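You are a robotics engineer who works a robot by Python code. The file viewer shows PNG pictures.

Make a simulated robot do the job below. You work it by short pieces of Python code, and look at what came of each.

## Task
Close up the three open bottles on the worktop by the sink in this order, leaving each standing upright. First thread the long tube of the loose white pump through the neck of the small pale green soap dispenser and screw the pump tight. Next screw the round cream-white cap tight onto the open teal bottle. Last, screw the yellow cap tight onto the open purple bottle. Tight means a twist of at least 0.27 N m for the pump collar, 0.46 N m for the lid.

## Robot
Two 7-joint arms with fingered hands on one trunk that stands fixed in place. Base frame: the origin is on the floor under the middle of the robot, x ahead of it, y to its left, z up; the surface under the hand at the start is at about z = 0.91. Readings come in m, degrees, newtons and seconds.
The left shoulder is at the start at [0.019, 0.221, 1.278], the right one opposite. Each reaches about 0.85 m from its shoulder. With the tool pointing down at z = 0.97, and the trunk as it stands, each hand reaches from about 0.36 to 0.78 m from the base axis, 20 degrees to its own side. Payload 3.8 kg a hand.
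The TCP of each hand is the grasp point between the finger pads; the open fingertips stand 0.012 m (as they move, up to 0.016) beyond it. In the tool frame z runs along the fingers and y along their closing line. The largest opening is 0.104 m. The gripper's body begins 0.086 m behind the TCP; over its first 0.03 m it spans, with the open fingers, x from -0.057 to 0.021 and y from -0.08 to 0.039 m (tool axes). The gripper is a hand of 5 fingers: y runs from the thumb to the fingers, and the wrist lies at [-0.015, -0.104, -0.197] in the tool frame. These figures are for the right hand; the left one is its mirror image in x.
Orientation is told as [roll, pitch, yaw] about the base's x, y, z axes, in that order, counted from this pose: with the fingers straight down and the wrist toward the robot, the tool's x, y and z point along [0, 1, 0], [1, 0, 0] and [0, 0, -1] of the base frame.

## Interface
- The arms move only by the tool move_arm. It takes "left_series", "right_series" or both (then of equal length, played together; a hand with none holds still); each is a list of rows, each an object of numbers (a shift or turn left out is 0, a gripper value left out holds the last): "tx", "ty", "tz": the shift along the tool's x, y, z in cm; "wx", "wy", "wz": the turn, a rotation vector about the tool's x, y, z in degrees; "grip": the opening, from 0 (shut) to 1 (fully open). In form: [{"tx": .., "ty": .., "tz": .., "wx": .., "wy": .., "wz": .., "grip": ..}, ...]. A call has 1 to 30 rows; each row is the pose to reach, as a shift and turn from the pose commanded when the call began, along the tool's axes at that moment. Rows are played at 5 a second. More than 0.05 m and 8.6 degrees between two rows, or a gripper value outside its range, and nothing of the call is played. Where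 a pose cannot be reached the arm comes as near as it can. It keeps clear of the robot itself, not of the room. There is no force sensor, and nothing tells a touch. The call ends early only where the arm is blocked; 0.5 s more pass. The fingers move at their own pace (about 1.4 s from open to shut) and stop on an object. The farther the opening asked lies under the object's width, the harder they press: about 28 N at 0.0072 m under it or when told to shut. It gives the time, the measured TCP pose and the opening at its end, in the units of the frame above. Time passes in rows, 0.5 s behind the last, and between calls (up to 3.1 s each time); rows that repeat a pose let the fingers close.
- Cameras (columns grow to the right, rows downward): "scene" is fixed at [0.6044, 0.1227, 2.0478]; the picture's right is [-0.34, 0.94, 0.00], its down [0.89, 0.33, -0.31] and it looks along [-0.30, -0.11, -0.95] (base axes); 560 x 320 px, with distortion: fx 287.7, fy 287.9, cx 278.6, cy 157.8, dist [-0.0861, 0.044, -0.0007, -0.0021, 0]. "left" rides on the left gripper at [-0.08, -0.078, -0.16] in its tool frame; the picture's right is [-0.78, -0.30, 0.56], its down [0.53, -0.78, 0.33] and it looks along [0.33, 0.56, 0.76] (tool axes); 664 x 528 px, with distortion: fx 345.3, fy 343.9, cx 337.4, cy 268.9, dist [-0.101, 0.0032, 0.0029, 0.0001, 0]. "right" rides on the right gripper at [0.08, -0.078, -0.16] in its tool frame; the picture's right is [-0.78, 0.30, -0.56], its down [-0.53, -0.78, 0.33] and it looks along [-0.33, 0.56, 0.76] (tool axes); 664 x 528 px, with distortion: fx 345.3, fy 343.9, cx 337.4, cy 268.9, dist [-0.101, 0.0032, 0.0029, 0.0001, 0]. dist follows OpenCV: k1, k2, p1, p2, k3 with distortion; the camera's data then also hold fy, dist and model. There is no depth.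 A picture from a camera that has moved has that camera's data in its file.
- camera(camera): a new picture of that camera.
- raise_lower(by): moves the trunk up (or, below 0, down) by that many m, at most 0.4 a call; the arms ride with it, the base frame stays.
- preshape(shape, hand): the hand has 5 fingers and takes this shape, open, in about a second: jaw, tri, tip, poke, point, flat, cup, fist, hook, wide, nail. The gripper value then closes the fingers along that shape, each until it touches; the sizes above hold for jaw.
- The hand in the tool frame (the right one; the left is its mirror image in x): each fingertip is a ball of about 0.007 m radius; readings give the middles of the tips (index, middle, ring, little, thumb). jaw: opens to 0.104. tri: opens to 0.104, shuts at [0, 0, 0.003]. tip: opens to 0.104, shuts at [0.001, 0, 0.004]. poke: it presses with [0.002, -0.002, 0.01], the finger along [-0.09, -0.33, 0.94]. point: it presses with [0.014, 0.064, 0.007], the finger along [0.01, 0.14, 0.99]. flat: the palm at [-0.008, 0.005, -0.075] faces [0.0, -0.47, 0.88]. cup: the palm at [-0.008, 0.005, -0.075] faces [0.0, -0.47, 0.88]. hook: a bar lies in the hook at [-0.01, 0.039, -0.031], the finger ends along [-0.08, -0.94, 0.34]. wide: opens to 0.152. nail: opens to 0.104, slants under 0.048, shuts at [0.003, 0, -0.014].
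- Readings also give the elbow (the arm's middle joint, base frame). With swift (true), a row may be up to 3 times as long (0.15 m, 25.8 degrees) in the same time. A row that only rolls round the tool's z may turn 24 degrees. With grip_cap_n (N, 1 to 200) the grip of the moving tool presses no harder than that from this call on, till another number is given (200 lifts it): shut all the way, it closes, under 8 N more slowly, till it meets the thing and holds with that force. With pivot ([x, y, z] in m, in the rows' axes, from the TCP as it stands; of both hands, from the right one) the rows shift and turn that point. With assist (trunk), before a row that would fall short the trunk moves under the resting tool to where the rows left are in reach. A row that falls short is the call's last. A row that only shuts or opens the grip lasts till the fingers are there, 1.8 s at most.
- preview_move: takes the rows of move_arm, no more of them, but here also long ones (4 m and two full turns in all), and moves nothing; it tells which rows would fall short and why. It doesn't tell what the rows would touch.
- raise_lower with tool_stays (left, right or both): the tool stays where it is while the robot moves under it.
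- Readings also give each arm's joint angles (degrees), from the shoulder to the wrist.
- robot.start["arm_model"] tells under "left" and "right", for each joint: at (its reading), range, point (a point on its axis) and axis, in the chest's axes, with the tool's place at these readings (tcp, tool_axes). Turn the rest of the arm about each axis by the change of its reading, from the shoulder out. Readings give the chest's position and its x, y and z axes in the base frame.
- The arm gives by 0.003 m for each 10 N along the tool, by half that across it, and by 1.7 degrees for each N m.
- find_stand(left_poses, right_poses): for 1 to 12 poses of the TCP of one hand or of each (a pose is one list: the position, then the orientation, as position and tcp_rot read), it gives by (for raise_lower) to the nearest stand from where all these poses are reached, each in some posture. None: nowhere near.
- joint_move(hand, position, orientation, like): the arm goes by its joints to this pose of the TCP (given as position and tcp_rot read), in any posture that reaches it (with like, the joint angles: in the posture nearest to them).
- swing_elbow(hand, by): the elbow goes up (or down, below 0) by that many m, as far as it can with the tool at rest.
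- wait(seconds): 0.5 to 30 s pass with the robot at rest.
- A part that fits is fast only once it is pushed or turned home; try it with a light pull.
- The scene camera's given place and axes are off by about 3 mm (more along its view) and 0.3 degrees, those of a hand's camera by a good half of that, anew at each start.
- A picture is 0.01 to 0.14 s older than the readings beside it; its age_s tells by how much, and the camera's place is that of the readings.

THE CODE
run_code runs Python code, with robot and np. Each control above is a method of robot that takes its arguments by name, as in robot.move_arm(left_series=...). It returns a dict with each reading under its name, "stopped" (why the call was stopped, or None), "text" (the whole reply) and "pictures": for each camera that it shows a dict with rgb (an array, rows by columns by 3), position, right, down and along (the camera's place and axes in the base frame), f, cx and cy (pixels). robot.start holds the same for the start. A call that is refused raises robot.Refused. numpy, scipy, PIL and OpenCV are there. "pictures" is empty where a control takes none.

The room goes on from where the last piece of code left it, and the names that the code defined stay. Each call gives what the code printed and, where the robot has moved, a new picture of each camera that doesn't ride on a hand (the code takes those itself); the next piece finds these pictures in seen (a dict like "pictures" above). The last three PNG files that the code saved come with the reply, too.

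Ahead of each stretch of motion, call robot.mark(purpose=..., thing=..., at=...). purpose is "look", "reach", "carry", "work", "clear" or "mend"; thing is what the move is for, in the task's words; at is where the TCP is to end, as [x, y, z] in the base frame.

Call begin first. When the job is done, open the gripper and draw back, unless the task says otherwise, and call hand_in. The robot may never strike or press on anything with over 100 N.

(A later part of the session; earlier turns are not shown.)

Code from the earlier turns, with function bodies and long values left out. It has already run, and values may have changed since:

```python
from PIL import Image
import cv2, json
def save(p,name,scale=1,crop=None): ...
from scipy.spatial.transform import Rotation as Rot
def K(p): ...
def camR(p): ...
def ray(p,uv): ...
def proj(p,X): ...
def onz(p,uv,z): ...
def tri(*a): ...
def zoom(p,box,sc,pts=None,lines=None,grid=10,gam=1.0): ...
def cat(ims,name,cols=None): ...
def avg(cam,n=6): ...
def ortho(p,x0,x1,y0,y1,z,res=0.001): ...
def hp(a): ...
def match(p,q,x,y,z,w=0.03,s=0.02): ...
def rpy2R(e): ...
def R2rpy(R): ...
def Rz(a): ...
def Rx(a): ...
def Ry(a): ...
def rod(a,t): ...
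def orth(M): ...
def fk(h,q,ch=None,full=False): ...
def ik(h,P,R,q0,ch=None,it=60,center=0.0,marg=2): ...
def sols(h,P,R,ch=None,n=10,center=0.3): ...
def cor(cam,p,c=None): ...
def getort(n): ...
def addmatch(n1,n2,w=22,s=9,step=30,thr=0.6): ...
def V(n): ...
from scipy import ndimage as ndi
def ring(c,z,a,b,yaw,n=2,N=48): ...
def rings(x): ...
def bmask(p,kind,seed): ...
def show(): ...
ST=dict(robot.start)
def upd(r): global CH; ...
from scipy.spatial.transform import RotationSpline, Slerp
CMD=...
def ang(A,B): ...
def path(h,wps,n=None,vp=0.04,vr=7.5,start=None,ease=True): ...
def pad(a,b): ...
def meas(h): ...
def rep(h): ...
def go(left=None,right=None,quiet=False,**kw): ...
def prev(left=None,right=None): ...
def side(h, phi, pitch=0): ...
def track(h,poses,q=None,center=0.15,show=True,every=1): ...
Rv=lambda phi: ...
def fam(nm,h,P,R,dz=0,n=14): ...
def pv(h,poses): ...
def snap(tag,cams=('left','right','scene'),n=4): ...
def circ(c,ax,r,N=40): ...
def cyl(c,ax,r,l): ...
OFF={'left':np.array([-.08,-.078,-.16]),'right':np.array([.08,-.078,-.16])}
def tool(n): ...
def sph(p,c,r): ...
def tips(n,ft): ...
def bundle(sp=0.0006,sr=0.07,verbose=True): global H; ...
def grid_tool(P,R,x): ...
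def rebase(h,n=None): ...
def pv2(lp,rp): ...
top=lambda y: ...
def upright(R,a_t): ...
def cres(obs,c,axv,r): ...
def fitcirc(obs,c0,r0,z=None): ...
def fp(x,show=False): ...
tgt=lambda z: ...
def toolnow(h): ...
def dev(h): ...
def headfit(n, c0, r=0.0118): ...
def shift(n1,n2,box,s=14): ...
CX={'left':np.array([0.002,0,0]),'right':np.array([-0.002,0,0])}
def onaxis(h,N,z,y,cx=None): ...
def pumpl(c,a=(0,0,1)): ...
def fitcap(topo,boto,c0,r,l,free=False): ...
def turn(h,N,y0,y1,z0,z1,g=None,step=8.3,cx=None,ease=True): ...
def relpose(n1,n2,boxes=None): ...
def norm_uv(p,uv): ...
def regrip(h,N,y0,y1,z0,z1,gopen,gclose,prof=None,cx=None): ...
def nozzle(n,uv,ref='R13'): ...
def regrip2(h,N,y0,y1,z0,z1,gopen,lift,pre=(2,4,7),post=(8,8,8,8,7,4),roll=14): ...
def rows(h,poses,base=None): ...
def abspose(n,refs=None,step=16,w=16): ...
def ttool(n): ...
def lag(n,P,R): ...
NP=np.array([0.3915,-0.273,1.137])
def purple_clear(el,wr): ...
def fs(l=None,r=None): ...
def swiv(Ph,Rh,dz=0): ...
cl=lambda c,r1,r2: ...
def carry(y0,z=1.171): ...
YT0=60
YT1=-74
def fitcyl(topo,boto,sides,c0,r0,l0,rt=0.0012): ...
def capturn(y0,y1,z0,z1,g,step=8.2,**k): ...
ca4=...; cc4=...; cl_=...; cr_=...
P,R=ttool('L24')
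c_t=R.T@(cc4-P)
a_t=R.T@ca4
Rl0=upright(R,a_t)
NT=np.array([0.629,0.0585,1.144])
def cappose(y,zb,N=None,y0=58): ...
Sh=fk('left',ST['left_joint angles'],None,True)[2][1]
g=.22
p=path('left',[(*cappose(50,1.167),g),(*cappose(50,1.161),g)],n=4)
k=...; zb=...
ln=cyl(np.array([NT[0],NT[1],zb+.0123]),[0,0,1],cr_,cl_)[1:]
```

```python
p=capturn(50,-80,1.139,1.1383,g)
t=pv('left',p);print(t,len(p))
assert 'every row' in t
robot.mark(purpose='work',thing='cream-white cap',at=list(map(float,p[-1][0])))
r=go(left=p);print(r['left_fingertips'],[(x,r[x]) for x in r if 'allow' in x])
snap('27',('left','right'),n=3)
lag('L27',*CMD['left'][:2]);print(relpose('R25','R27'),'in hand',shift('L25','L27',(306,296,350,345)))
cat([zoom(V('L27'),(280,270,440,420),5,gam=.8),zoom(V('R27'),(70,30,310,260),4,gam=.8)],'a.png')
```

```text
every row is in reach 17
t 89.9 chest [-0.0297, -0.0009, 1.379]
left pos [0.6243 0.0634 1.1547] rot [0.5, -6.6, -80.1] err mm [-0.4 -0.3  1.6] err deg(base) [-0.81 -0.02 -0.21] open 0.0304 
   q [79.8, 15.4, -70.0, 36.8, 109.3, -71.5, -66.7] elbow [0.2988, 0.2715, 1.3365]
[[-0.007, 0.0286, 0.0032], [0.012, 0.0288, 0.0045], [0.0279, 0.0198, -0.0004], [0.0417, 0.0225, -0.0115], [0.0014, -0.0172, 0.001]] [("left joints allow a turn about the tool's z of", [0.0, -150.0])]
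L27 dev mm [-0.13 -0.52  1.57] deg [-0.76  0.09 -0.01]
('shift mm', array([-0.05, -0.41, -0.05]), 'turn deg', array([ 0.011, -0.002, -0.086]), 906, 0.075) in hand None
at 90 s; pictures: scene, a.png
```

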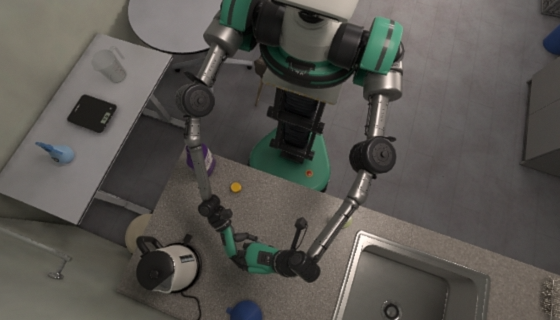

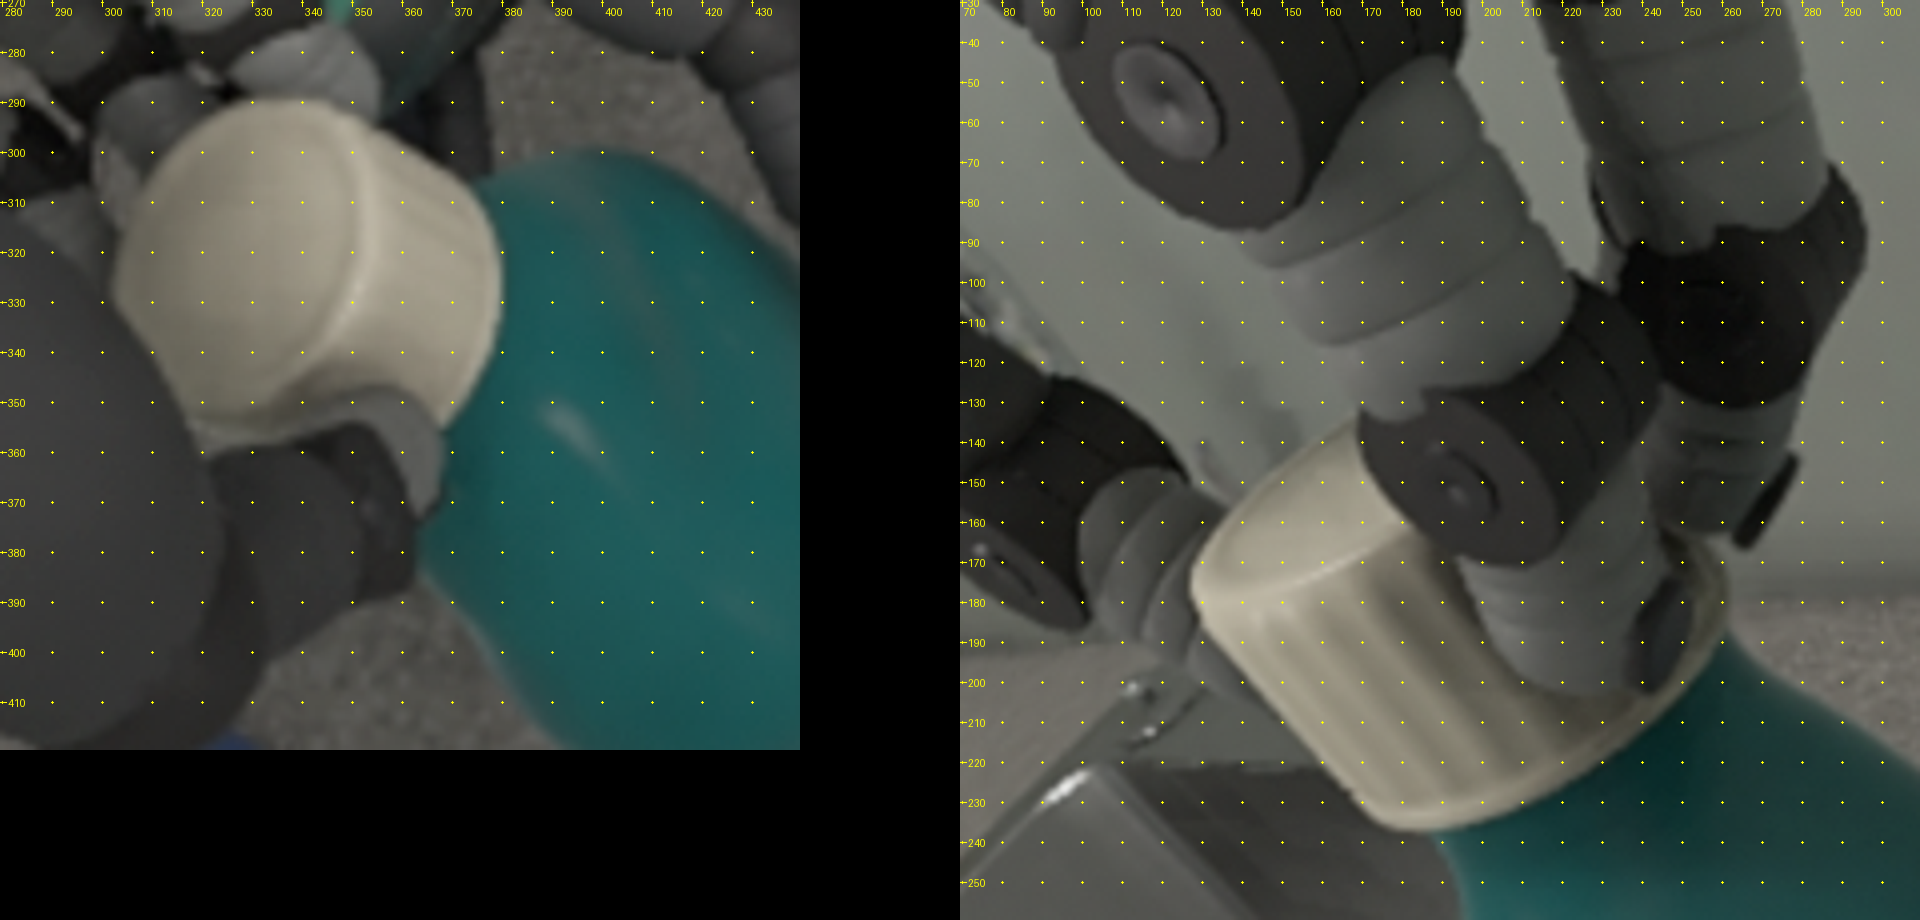

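```python
CX['left']=np.array([0.0025,0.001,0]);CX['right']=np.array([-0.0025,0.001,0])
def backswing(h,N,y0,y1,z,gopen,roll=15):
    P,R,g=CMD[h];out=[[P,R,gopen]]
    Pa,Ra=onaxis(h,N,z,y0+4)
    if ang(R,Ra)>8: out.append([(P+Pa)/2,Slerp([0,1],Rot.from_matrix([R,Ra]))(.5).as_matrix(),gopen])
    out.append([Pa,Ra,gopen])
    Pm=np.array([N[0],N[1],z])-top((y0+y1)/2)@CX[h]*.6
    out.append([Pm,top(y0+12),gopen])
    n=int(np.ceil((y1-y0-24)/roll))
    for a in np.linspace(y0+12,y1-12,n+1)[1:]: out.append([Pm,top(a),gopen])
    out+=[[*onaxis(h,N,z,y1-4),gopen],[*onaxis(h,N,z,y1),gopen]]
    return out
GO=.57;GC=.2
z=1.155
p=backswing('left',NT,-80,YT0,z,GO);t=pv('left',p);print(len(p),t);assert 'every row' in t
robot.mark(purpose='reach',thing='cream-white cap',at=list(map(float,p[-1][0])))
r=go(left=p)
snap('28',('left','right'),n=3);lag('L28',*CMD['left'][:2]);print(relpose('R25','R28'))
p=[[*CMD['left'][:2],GC]]+turn('left',NT,YT0,YT1,z,z-.0015,g=GC);t=pv('left',p);print(len(p),t);assert 'every row' in t
robot.mark(purpose='work',thing='cream-white cap',at=list(map(float,p[-1][0])))
r=go(left=p);print(r['left_fingertips'])
snap('29',('left','right'),n=3);lag('L29',*CMD['left'][:2]);print(relpose('R28','R29'))
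cat([zoom(V('R28'),(70,70,310,280),4,gam=.8),zoom(V('R29'),(70,70,310,280),4,gam=.8),zoom(V('L28'),(270,260,440,420),5,gam=.8),zoom(V('L29'),(270,260,440,420),5,gam=.8)],'a.png',2)
```

```text
13 every row is in reach
t 93.9 chest [-0.0299, -0.0006, 1.3836]
left pos [0.6311 0.0564 1.1551] rot [-0.2, 0.0, 60.0] err mm [0.4 0.  0.1] err deg(base) [-0.1  -0.17  0.  ] open 0.0584 
   q [88.5, -5.0, -94.5, 36.1, 56.4, -93.3, 101.3] elbow [0.2971, 0.1638, 1.3741]
L28 dev mm [ 0.54 -0.06 -0.04] deg [-0.12 -0.32  0.09]
('shift mm', array([-0.03,  0.28, -0.03]), 'turn deg', array([ 0.004, -0.019, -0.009]), 907, 0.054)
19 every row is in reach
t 99.4 chest [-0.0295, -0.0004, 1.3836]
left pos [0.6266 0.0597 1.1537] rot [0.1, -0.3, -73.5] err mm [0.3 0.9 0.2] err deg(base) [-0.26 -0.18  0.5 ] open 0.0283 
   q [80.8, 14.3, -72.3, 39.1, 102.4, -69.5, -55.5] elbow [0.2966, 0.2656, 1.3423]
[[-0.0057, 0.023, 0.0046], [0.0118, 0.0238, 0.0038], [0.0279, 0.0179, 0.0], [0.0431, 0.0204, -0.0121], [-0.0033, -0.0223, 0.0024]]
L29 dev mm [ 0.16 -0.24  0.68] deg [-0.34 -0.04  0.48]
('shift mm', array([ 0.89, -0.17, -0.6 ]), 'turn deg', array([-0.045, -0.002, -0.54 ]), 886, 0.103)
at 99 s; pictures: scene, a.png
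```

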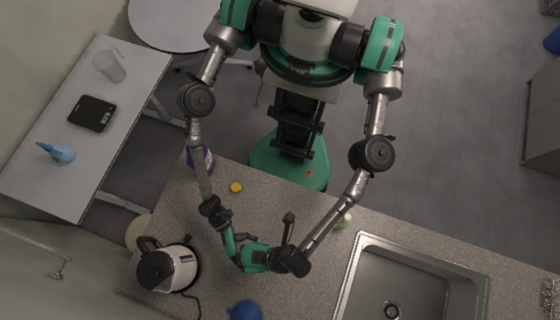

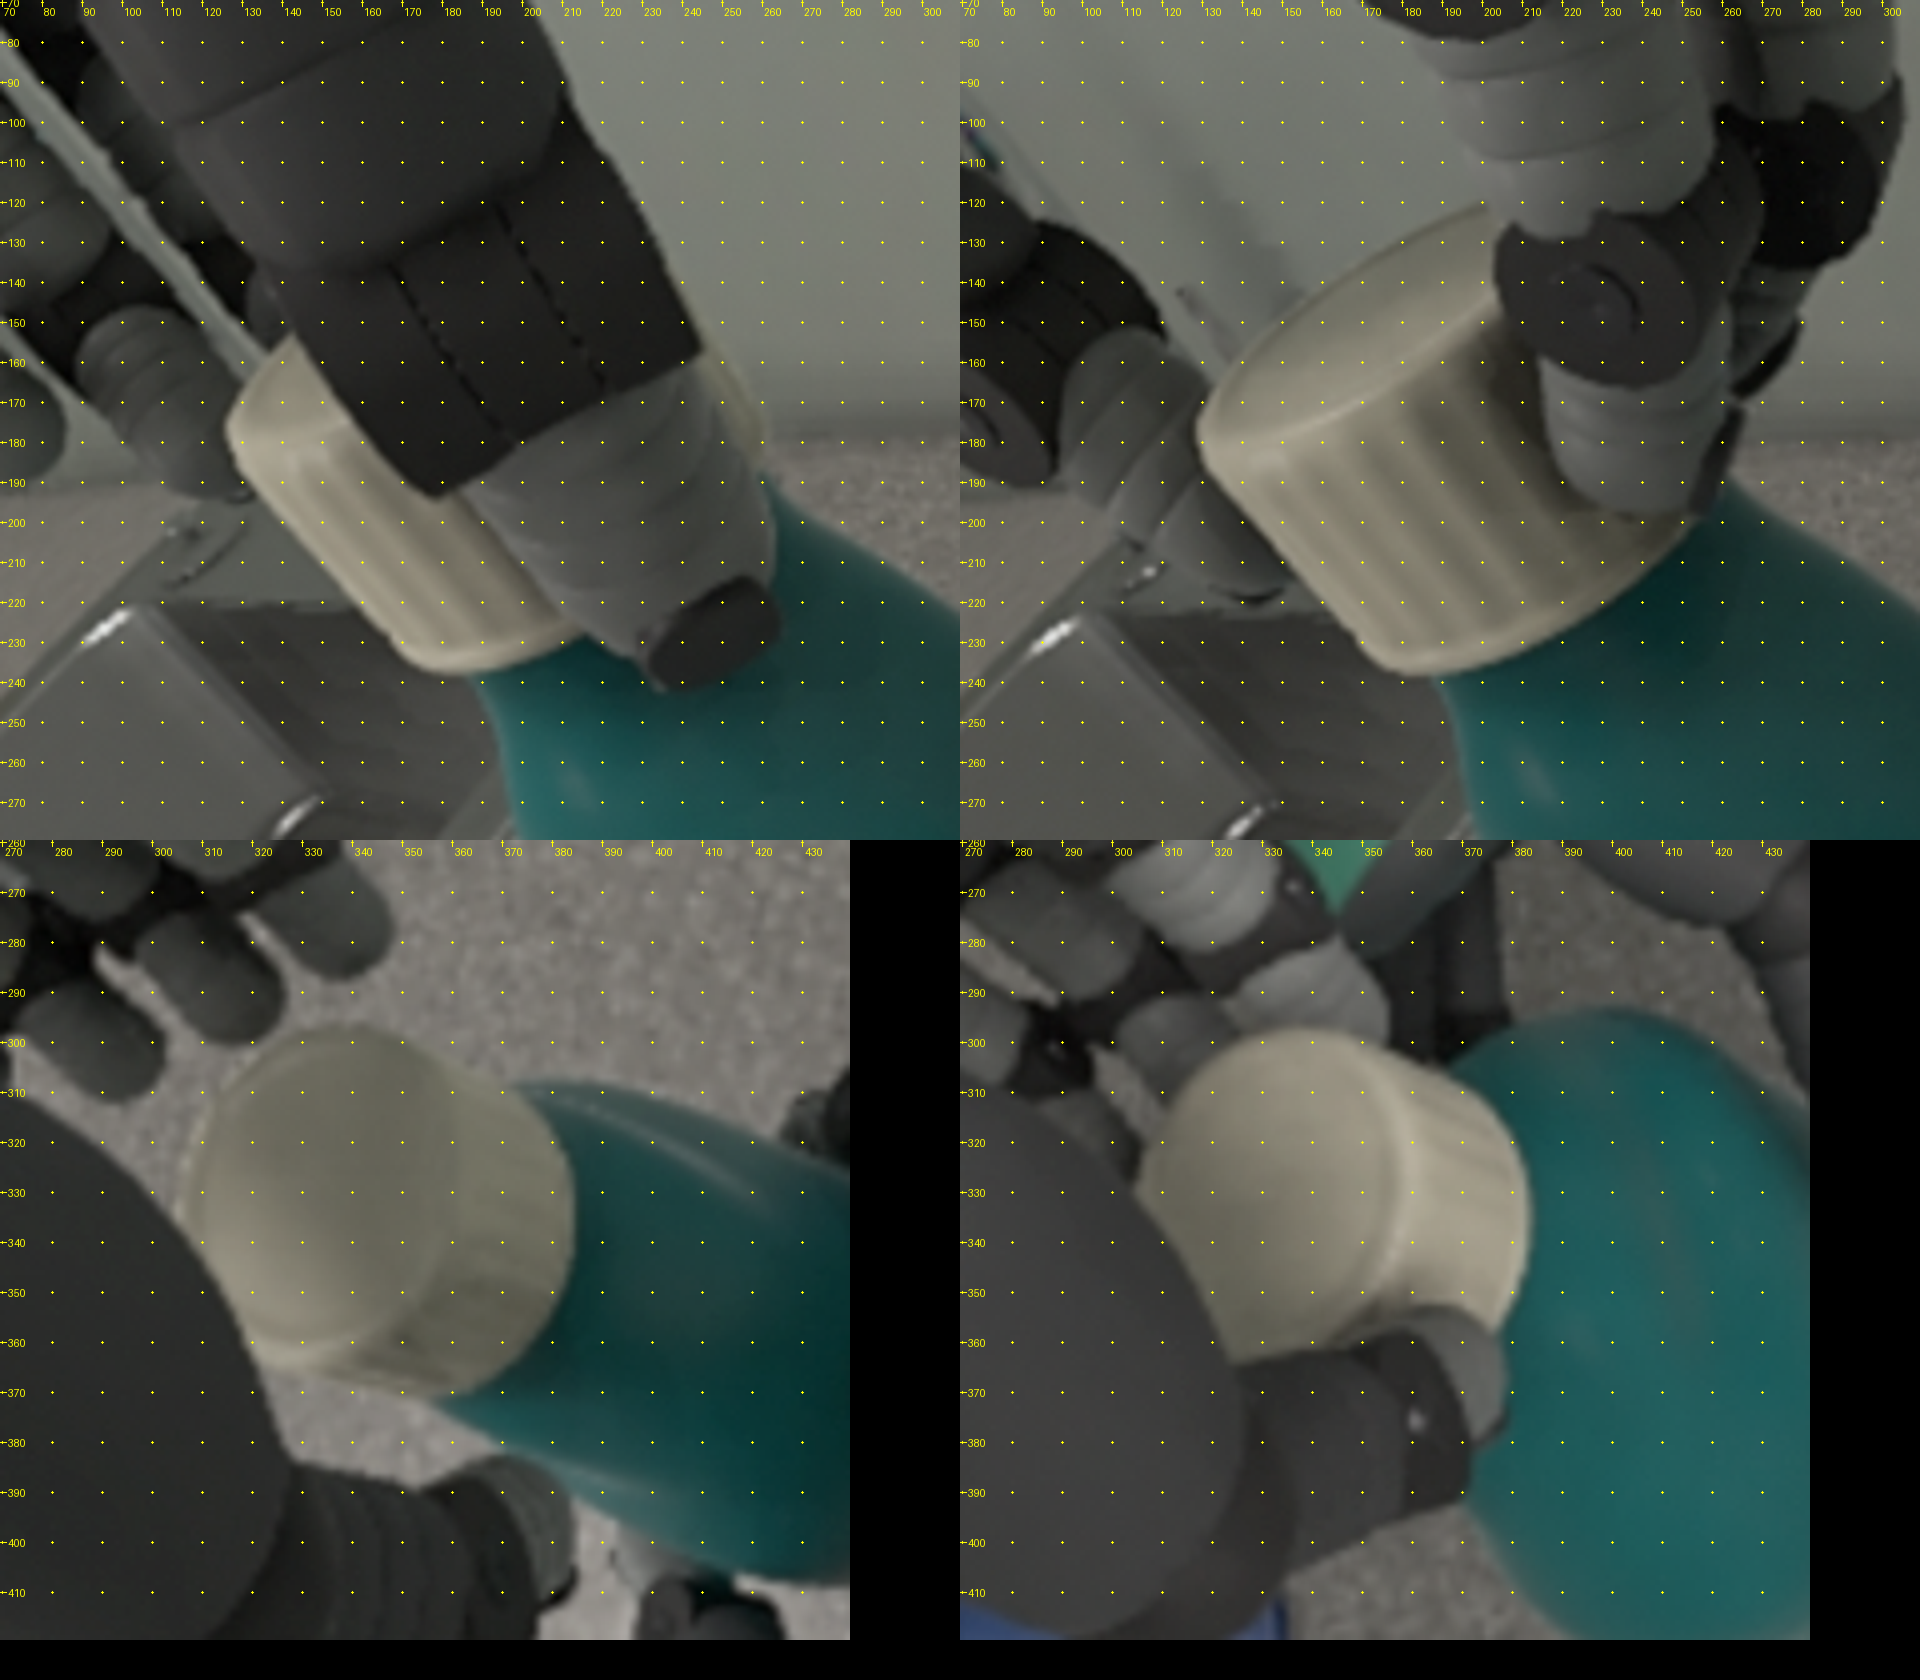

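```python
z=1.1535
p=backswing('left',NT,YT1,-20,z,.53);t=pv('left',p);assert 'every row' in t
robot.mark(purpose='reach',thing='cream-white cap',at=list(map(float,p[-1][0])))
r=go(left=p)
snap('30',('left','right'),n=3);lag('L30',*CMD['left'][:2]);print(relpose('R28','R30'))
robot.mark(purpose='work',thing='cream-white cap',at=list(map(float,p[-1][0])))
y=-20;first=[[*CMD['left'][:2],.08]];k=0
for dy in (20,10,8,8):
    r=go(left=first+turn('left',NT,y,y-dy,z,z,g=.08,step=6,ease=False),quiet=True);first=[];y-=dy;k+=1
    snap(f'31_{k}',('left','right'),n=3);rp_=relpose('R30',f'R31_{k}')
    print(y,ST['left_tcp_rot'],ST['left_opening'],rp_,r['left_fingertips'][4],r['right_fingertips'][0],r['right_fingertips'][4]);lag(f'L31_{k}',*CMD['left'][:2])
    if rp_[3][2]<-1.2: break
cat([zoom(V('R30'),(70,70,430,420),2.6,gam=.8,grid=20),zoom(V(f'R31_{k}'),(70,70,430,420),2.6,gam=.8,grid=20),zoom(V('L30'),(270,240,500,440),4,gam=.8,grid=20),zoom(V(f'L31_{k}'),(270,240,500,440),4,gam=.8,grid=20)],'a.png',2)
```

```text
t 102.2 chest [-0.0292, -0.0005, 1.3801]
left pos [0.6267 0.0562 1.1545] rot [-0.1, -0.3, -20.0] err mm [-0.5 -0.3  1. ] err deg(base) [-0.2  -0.25 -0.  ] open 0.0546 
   q [87.8, 26.1, -91.7, 72.5, 69.4, -54.1, 33.4] elbow [0.2831, 0.3234, 1.3675]
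L30 dev mm [-0.21 -0.9   0.98] deg [-0.23 -0.31  0.13]
('shift mm', array([ 0.22, -0.03, -0.39]), 'turn deg', array([-0.037,  0.109, -0.038]), 886, 0.077)
-40 [0.3, -0.2, -39.4] 0.0266 ('shift mm', array([ 0.45, -0.73,  0.13]), 'turn deg', array([-0.088, -0.368, -0.421]), 915, 0.124) [-0.0058, -0.0222, 0.0024] [0.006, 0.0344, 0.004] [0.0005, -0.0356, 0.0035]
L31_1 dev mm [ 0.72 -0.15  0.87] deg [-0.07 -0.29  0.69]
-50 [0.0, -0.5, -48.9] 0.026 ('shift mm', array([ 0.86, -0.7 , -0.15]), 'turn deg', array([-0.054, -0.393, -0.698]), 915, 0.134) [-0.007, -0.0222, 0.0031] [0.0052, 0.0337, 0.0039] [0.001, -0.0366, 0.0033]
L31_2 dev mm [ 0.35 -0.04  1.07] deg [-0.43 -0.44  1.13]
-58 [0.0, -0.5, -57.0] 0.026 ('shift mm', array([ 1.11, -0.63, -0.27]), 'turn deg', array([-0.086, -0.302, -0.955]), 915, 0.135) [-0.0054, -0.0219, 0.0027] [0.0052, 0.0337, 0.0039] [0.001, -0.0366, 0.0033]
L31_3 dev mm [ 0.05 -0.27  0.88] deg [-0.57 -0.35  1.12]
-66 [0.3, -0.6, -64.8] 0.026 ('shift mm', array([ 1.36, -0.22, -0.26]), 'turn deg', array([-0.08 , -0.284, -1.084]), 915, 0.141) [-0.0058, -0.0214, 0.0025] [0.0052, 0.0337, 0.0039] [0.001, -0.0366, 0.0033]
L31_4 dev mm [ 0.31 -0.64  1.04] deg [-0.45 -0.38  1.24]
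at 107 s; pictures: scene, a.png
```

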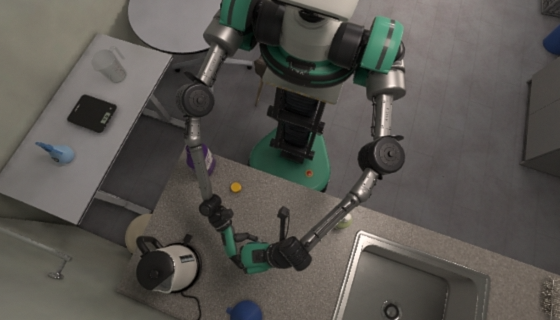

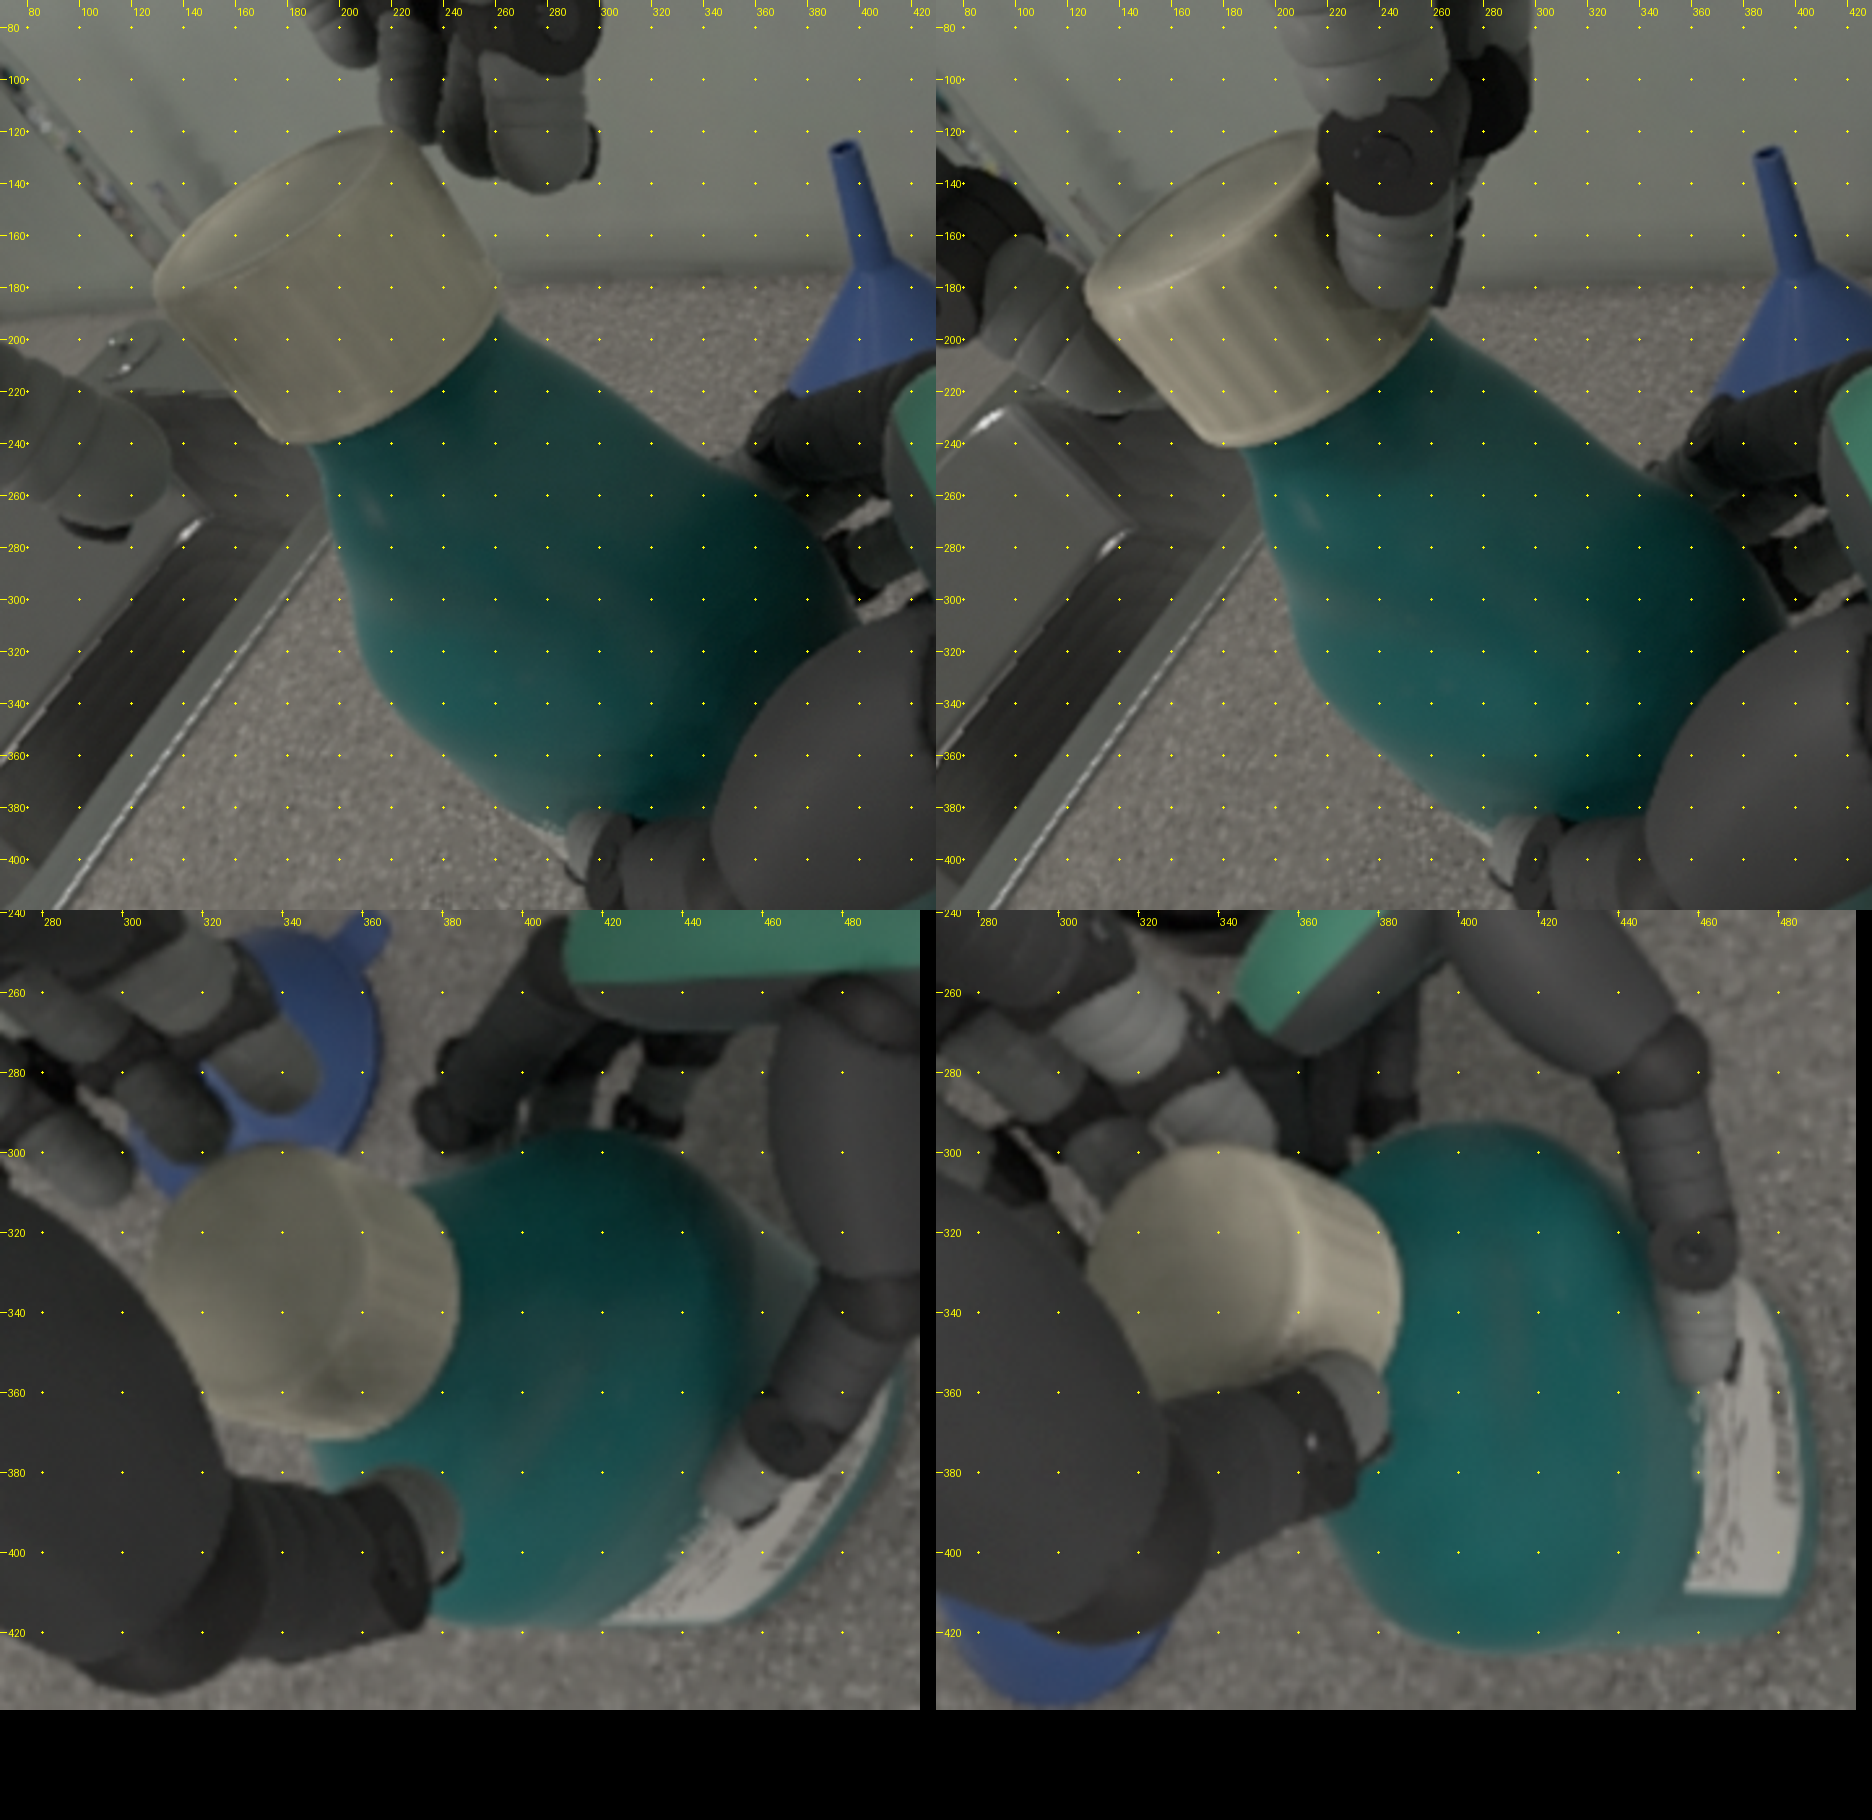

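```python
r=go(left=turn('left',NT,y,y-8,z,z,g=.08,step=6,ease=False),quiet=True);y-=8;k+=1
snap(f'31_{k}',('left','right'),n=3);rp_=relpose('R30',f'R31_{k}')
print(y,ST['left_tcp_rot'],ST['left_opening'],rp_,r['left_fingertips'][4]);lag(f'L31_{k}',*CMD['left'][:2])
# rib phase on the cap as seen by the holding hand
def ribs(n):
    abspose(n);p=V(n);g=p['rgb'].astype(np.float32).mean(2)
    az=np.arange(-175,-95,.5);out=[]
    for zz in np.linspace(1.144,1.157,14):
        uv=proj(p,np.c_[NT[0]+.0192*np.cos(np.radians(az)),NT[1]+.0192*np.sin(np.radians(az)),0*az+zz]).astype(np.float32)
        out.append(cv2.remap(g,uv[None,:,0],uv[None,:,1],cv2.INTER_CUBIC)[0])
    m=np.mean(out,0);return m/ndi.gaussian_filter1d(m,10)-1
A=np.array([ribs(f'R31_{i}') for i in range(1,k+1)])
Image.fromarray(np.clip(128+A*2500,0,255).astype(np.uint8)).resize((960,300),Image.NEAREST).save('a.png')
```

```text
-74 [-0.1, -0.4, -72.8] 0.0247 ('shift mm', array([ 1.66, -0.19,  0.08]), 'turn deg', array([-0.052, -0.13 , -1.181]), 915, 0.147) [-0.0049, -0.0212, 0.0019]
L31_5 dev mm [-0.15 -1.23  1.01] deg [-0.46  0.09  1.23]
at 108 s; pictures: scene, a.png
```

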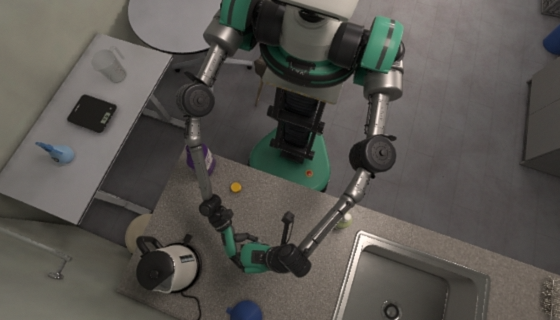

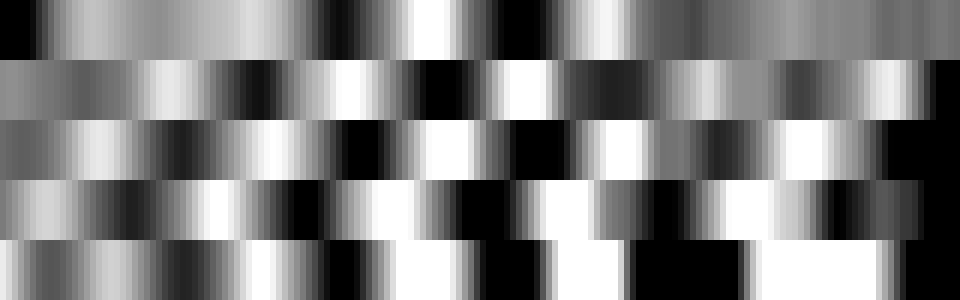

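```python
import re
Pc,Rc,_=CMD['right'];YE=np.array([0.4297,-0.1217])
back=[Pc-.09*Rc[:,2],Rc,1]
def firstfail(t):
    if 'every row' in t: return None
    m=re.search(r'row (\d+)',t);return int(m.group(1))
for yp in (0,30,60,90):
  for y0 in (170,150,120,20):
    seq=[back,[*onaxis('right',YE,1.08,yp),1],[*onaxis('right',YE,.928,yp),1],[*onaxis('right',YE,1.2,yp),1],[*onaxis('right',NP,1.19,(yp+y0)/2),1]]
    ys=list(range(y0,-141,-15))[:22]
    seq+=[[*onaxis('right',NP,1.148,yy),1] for yy in ys]
    t=pv('right',seq);f=firstfail(t)
    print(yp,y0,'ok to',ys[-1] if f is None else (ys[f-7] if f>6 else f'fail row {f}'),t[t.find('('):][:70] if f else '')
Pl,Rl,_=CMD['left']
for phi in (-90,-95,-100,-105):
    for pitch in (20,32):
        Rh=side('left',phi,pitch);Ph=np.array([NP[0],NP[1],1.03])
        print(phi,pitch,pv('left',[[Pl+[0,0,.05],Rl,1],[np.array([.43,.08,1.16]),Rh,1],[Ph-.1*Rh[:,2],Rh,1],[Ph,Rh,1]]))
```

```text
0 170 ok to fail row 5 (row 5: joint 7 at its end (1 is at the shoulder); short by 0.084 m an
0 150 ok to fail row 5 (row 5: joint 7 at its end (1 is at the shoulder); short by 0.075 m an
0 120 ok to fail row 5 (row 5: joint 7 at its end (1 is at the shoulder); short by 0.058 m an
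0 20 ok to -130 
30 170 ok to fail row 2 (row 2: joint 3, 5 at its end (1 is at the shoulder); short by 0.108 m
30 150 ok to fail row 2 (row 2: joint 3, 5 at its end (1 is at the shoulder); short by 0.108 m
30 120 ok to fail row 2 (row 2: joint 3, 5 at its end (1 is at the shoulder); short by 0.108 m
30 20 ok to fail row 2 (row 2: joint 3, 5 at its end (1 is at the shoulder); short by 0.108 m
60 170 ok to fail row 2 (row 2: joint 3, 5 at its end (1 is at the shoulder); short by 0.094 m
60 150 ok to fail row 2 (row 2: joint 3, 5 at its end (1 is at the shoulder); short by 0.094 m
60 120 ok to fail row 2 (row 2: joint 3, 5 at its end (1 is at the shoulder); short by 0.094 m
60 20 ok to fail row 2 (row 2: joint 3, 5 at its end (1 is at the shoulder); short by 0.094 m
90 170 ok to fail row 2 (row 2: joint 3, 5 at its end (1 is at the shoulder); short by 0.086 m
90 150 ok to fail row 2 (row 2: joint 3, 5 at its end (1 is at the shoulder); short by 0.086 m
90 120 ok to fail row 2 (row 2: joint 3, 5 at its end (1 is at the shoulder); short by 0.086 m
90 20 ok to fail row 2 (row 2: joint 3, 5 at its end (1 is at the shoulder); short by 0.086 m
-90 20 every row is in reach
-90 32 every row is in reach
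-95 20 every row is in reach
-95 32 every row is in reach
-100 20 every row is in reach
-100 32 every row is in reach
-105 20 every row is in reach
-105 32 every row is in reach
at 108 s; pictures: scene
```

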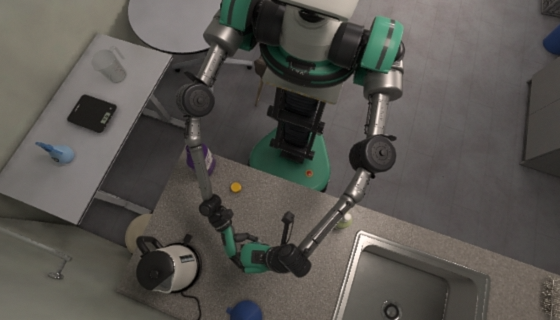

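```python
Pl,Rl,_=CMD['left'];Pc,Rc,_=CMD['right']
pl=[[Pl,Rl,.55]]*3+path('left',[(Pl+[0,0,.06],Rl,.6)],start=[Pl,Rl,.55],n=4)
pr=[[Pc,Rc,.42]]*2+[[Pc,Rc,.7],[Pc,Rc,.85],[Pc,Rc,.9]]+path('right',[(Pc-.09*Rc[:,2],Rc,.9)],start=[Pc,Rc,.9],n=5)
robot.mark(purpose='clear',thing='teal bottle',at=list(map(float,pr[-1][0])))
print(pv2(pl,pr));r=go(left=pl,right=pr)
snap('32',n=3);lag('L32',*CMD['left'][:2]);lag('R32',*CMD['right'][:2])
RhL=side('left',-92,25)
sl=Slerp([0,1],Rot.from_matrix([CMD['left'][1],RhL]))
pl=path('left',[(np.array([.53,.08,1.225]),sl(.35).as_matrix(),.8),(np.array([.42,.06,1.14]),RhL,1)],vp=.03,vr=7)
Pa,Ra=onaxis('right',YE,.985,0)
sr=Slerp([0,1],Rot.from_matrix([CMD['right'][1],Ra]))
pr=path('right',[(np.array([.56,-.075,1.09]),sr(.4).as_matrix(),.75),(Pa+[.015,0,.06],sr(.95).as_matrix(),.6),(Pa,Ra,.58)],vp=.03,vr=7)
print(len(pl),len(pr),pv2(pl,pr))
for a_,b_ in zip(*pad(pl,pr)): print(a_[0].round(3),(a_[0]+a_[1]@OFF['left']).round(3),'|',b_[0].round(3),(b_[0]+b_[1]@OFF['right']).round(3),(b_[0]+b_[1]@[-.015,-.104,-.197]).round(3))
o=track('right',pr,center=0.0,every=4);print([round(float(purple_clear(x[1][3],x[1][5])),3) for x in o])
save(V('R32'),'r.png',1.3)
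```

```text
every row is in reach
t 112.9 chest [-0.0294, 0.0002, 1.3816]
left pos [0.6249 0.0585 1.2137] rot [-0.1, -0.3, -74.0] err mm [-1.4 -0.3  0.2] err deg(base) [-0.32  0.01 -0.  ] open 0.0616 
   q [87.2, 14.3, -74.0, 38.8, 105.6, -74.0, -53.2] elbow [0.2989, 0.2648, 1.378]
right pos [ 0.6388 -0.0245  1.0917] rot [56.8, -0.1, 7.0] err mm [-0.3 -2.3 -0.3] err deg(base) [-0.19 -0.12 -0.  ] open 0.095 
   q [91.3, 18.8, -138.0, 54.1, -134.6, -28.6, -49.7] elbow [0.2939, -0.2954, 1.3632]
L32 dev mm [-0.4  -0.64  0.86] deg [-0.41  0.18  0.02]
R32 dev mm [0.49 0.03 0.53] deg [-0.21 -0.16 -0.14]
15 12 every row is in reach
[0.614 0.062 1.217] [0.518 0.117 1.378] | [ 0.627 -0.032  1.092] [ 0.559 -0.121  1.252] [ 0.543 -0.21   1.198]
[0.592 0.069 1.221] [0.5   0.127 1.383] | [ 0.604 -0.049  1.092] [ 0.534 -0.118  1.26 ] [ 0.517 -0.212  1.217]
[0.57  0.074 1.224] [0.483 0.137 1.386] | [ 0.581 -0.064  1.091] [ 0.509 -0.112  1.266] [ 0.491 -0.21   1.233]
[0.551 0.078 1.225] [0.467 0.145 1.388] | [ 0.557 -0.076  1.09 ] [ 0.483 -0.103  1.269] [ 0.464 -0.204  1.248]
[0.533 0.08  1.225] [0.452 0.151 1.388] | [ 0.531 -0.088  1.086] [ 0.456 -0.094  1.266] [ 0.436 -0.197  1.256]
[0.518 0.08  1.224] [0.439 0.156 1.386] | [ 0.506 -0.099  1.08 ] [ 0.43  -0.086  1.259] [ 0.408 -0.189  1.259]
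[0.502 0.08  1.221] [0.427 0.161 1.382] | [ 0.48  -0.109  1.07 ] [ 0.403 -0.077  1.247] [ 0.381 -0.179  1.258]
[0.488 0.079 1.215] [0.414 0.165 1.374] | [ 0.457 -0.117  1.058] [ 0.379 -0.063  1.229] [ 0.355 -0.163  1.251]
[0.474 0.078 1.208] [0.401 0.169 1.364] | [ 0.442 -0.119  1.042] [ 0.364 -0.047  1.206] [ 0.339 -0.144  1.238]
[0.461 0.077 1.198] [0.389 0.173 1.352] | [ 0.433 -0.119  1.015] [ 0.355 -0.043  1.177] [ 0.329 -0.139  1.212]
[0.449 0.074 1.186] [0.378 0.175 1.337] | [ 0.429 -0.119  0.995] [ 0.351 -0.04   1.156] [ 0.326 -0.136  1.192]
[0.438 0.071 1.173] [0.366 0.176 1.32 ] | [ 0.429 -0.119  0.985] [ 0.351 -0.039  1.145] [ 0.325 -0.134  1.182]
[0.429 0.066 1.158] [0.356 0.176 1.302] | [ 0.429 -0.119  0.985] [ 0.351 -0.039  1.145] [ 0.325 -0.134  1.182]
[0.423 0.062 1.146] [0.349 0.175 1.287] | [ 0.429 -0.119  0.985] [ 0.351 -0.039  1.145] [ 0.325 -0.134  1.182]
[0.42 0.06 1.14] [0.346 0.174 1.28 ] | [ 0.429 -0.119  0.985] [ 0.351 -0.039  1.145] [ 0.325 -0.134  1.182]
0 [  95.   22. -139.   62. -135.  -24.  -52.] e 0.0 elbow [ 0.29  -0.311  1.384] wrist [ 0.543 -0.21   1.198]
4 [ 112.   37. -140.  100. -125.   14.  -80.] e 0.0 elbow [ 0.245 -0.382  1.452] wrist [ 0.436 -0.197  1.257]
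8 [ 111.   37. -139.  119. -141.   49.  -71.] e 0.0 elbow [ 0.247 -0.381  1.449] wrist [ 0.338 -0.144  1.239]
11 [ 102.   33. -140.  116. -150.   53.  -65.] e 0.0 elbow [ 0.266 -0.363  1.412] wrist [ 0.324 -0.134  1.182]
[0.089, 0.092, 0.093, 0.093, 0.095, 0.096, 0.1, 0.106, 0.115, 0.105, 0.097, 0.093]
at 113 s; pictures: scene, r.png
```

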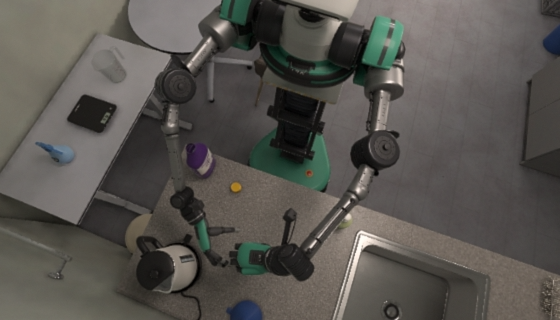

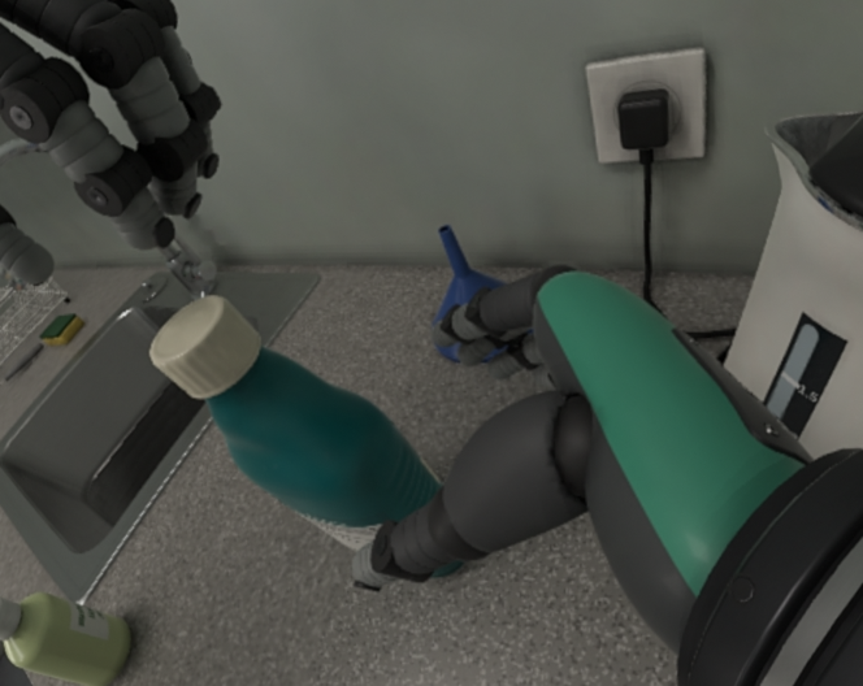

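```python
robot.mark(purpose='reach',thing='yellow cap',at=[0.429,-0.119,0.928])
r=go(left=pl,right=pr)
snap('33',n=4);lag('L33',*CMD['left'][:2]);lag('R33',*CMD['right'][:2])
ye=np.array([YE[0],YE[1],.935])
XP=[NP[0],NP[1],0,0.051,0.034,0.051,0.034,1.055,1.12,NP[2],0.0175,2.4]
save(V('L33'),'l.png',1.5)
cat([zoom(V('R33'),(220,270,380,430),5,lines=cl(ye,.0196,.0196),gam=.8)],'a.png')
```

```text
t 116.3 chest [-0.0297, 0.0004, 1.3812]
left pos [0.419  0.0601 1.1402] rot [-65.2, 0.0, -2.0] err mm [-1.   0.1  0.2] err deg(base) [-0.2   0.01  0.  ] open 0.1014 
   q [44.0, 69.1, -71.2, 121.3, 62.7, -6.9, 75.4] elbow [0.1067, 0.485, 1.2952]
right pos [ 0.4279 -0.1215  0.9851] rot [-0.2, -0.2, 0.2] err mm [-0.8 -2.3  0.1] err deg(base) [-0.2 -0.2  0.2] open 0.0626 
   q [92.9, 40.7, -129.3, 116.0, -151.2, 57.5, -75.0] elbow [0.2466, -0.3921, 1.3731]
L33 dev mm [-0.88 -0.55  2.03] deg [-0.16  0.15  0.06]
R33 dev mm [ 0.36 -1.87  1.74] deg [-0.13 -0.34  0.15]
at 116 s; pictures: scene, l.png, a.png
```

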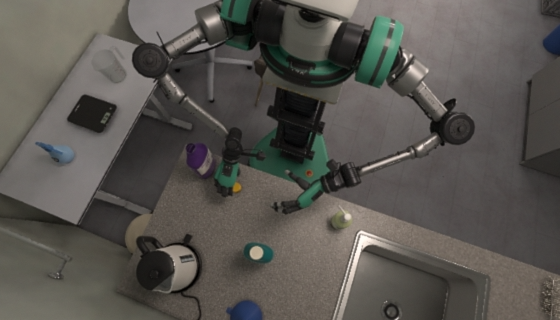

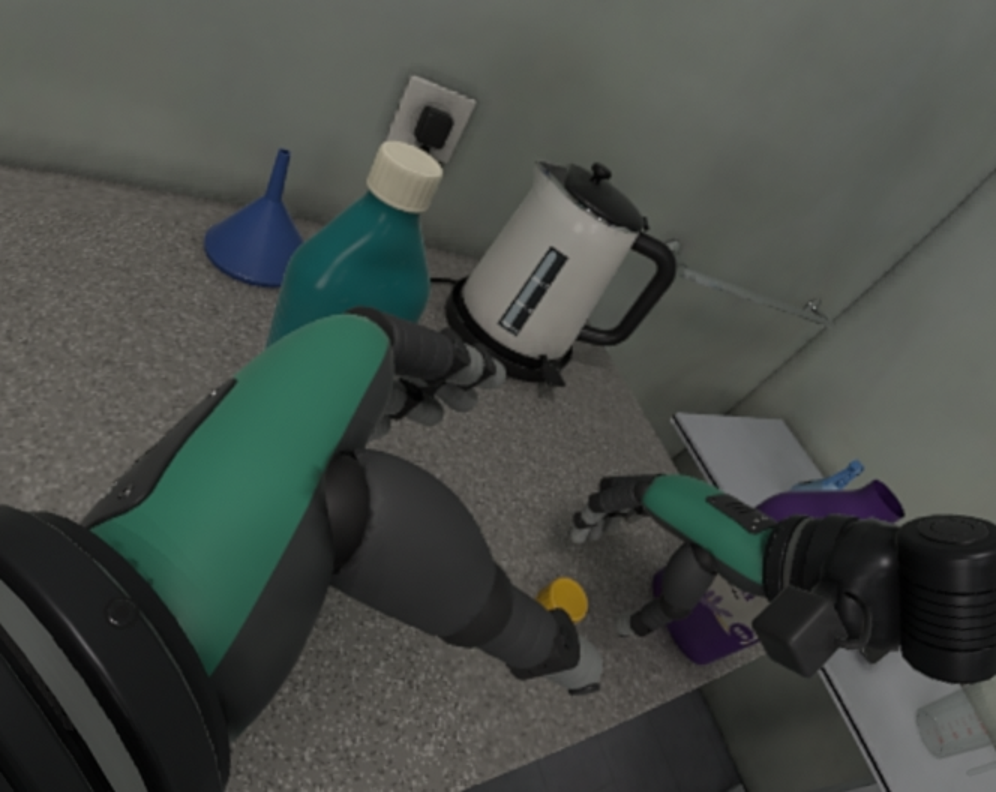

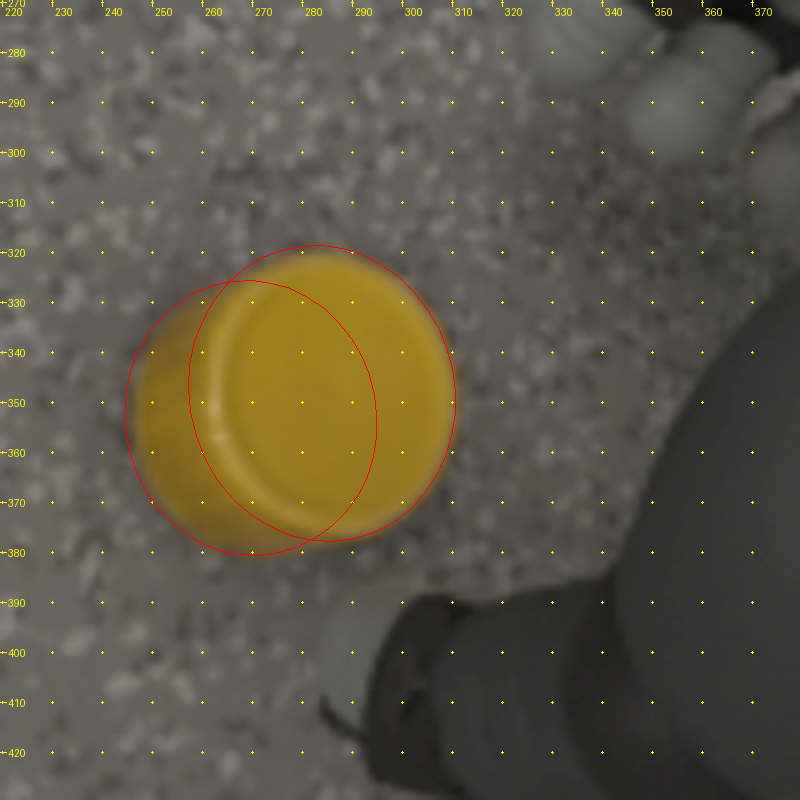

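```python
CMD['right'][0]=CMD['right'][0]+[.0002,-.0016,.0013]
YE=np.array([0.4294,-0.1221])
Pa,Ra=onaxis('right',YE,0.928,0)
pr=path('right',[(Pa,Ra,.53)],n=5)+[[Pa,Ra,.18]]
t=pv('right',pr);assert 'every row' in t
r=go(right=pr);print(r['right_fingertips'])
snap('34',n=4);lag('L34',*CMD['left'][:2]);lag('R34',*CMD['right'][:2])
cat([zoom(V('R34'),(250,270,390,410),6,lines=cl(np.array([*YE,.936]),.0192,.0192),gam=.8),zoom(V('L34'),(490,290,630,430),7,lines=rings(XP),gam=.7)],'a.png')
cat([zoom(V('R0'),(170,400,280,500),8,lines=rings(XP),gam=.7),zoom(V('S34'),(178,135,222,185),16,lines=rings(XP),gam=.7)],'b.png')
```

```text
t 119.0 chest [-0.0295, 0.0002, 1.3812]
right pos [ 0.4287 -0.1231  0.927 ] rot [-0.2, -0.1, 0.2] err mm [ 0.3 -3.5 -1. ] err deg(base) [-0.2 -0.1  0.2] open 0.0286 
   q [84.2, 36.8, -129.8, 107.9, -158.4, 54.9, -70.6] elbow [0.2572, -0.3791, 1.3373]
[[0.0067, 0.0242, 0.0048], [-0.0111, 0.0243, 0.0041], [-0.0276, 0.0167, -0.0002], [-0.0432, 0.019, -0.0126], [0.0003, -0.0219, 0.002]]
L34 dev mm [-0.35 -0.52  2.41] deg [-0.14  0.13  0.06]
R34 dev mm [ 0.46 -0.66 -0.07] deg [-0.13 -0.35  0.13]
at 119 s; pictures: scene, a.png, b.png
```

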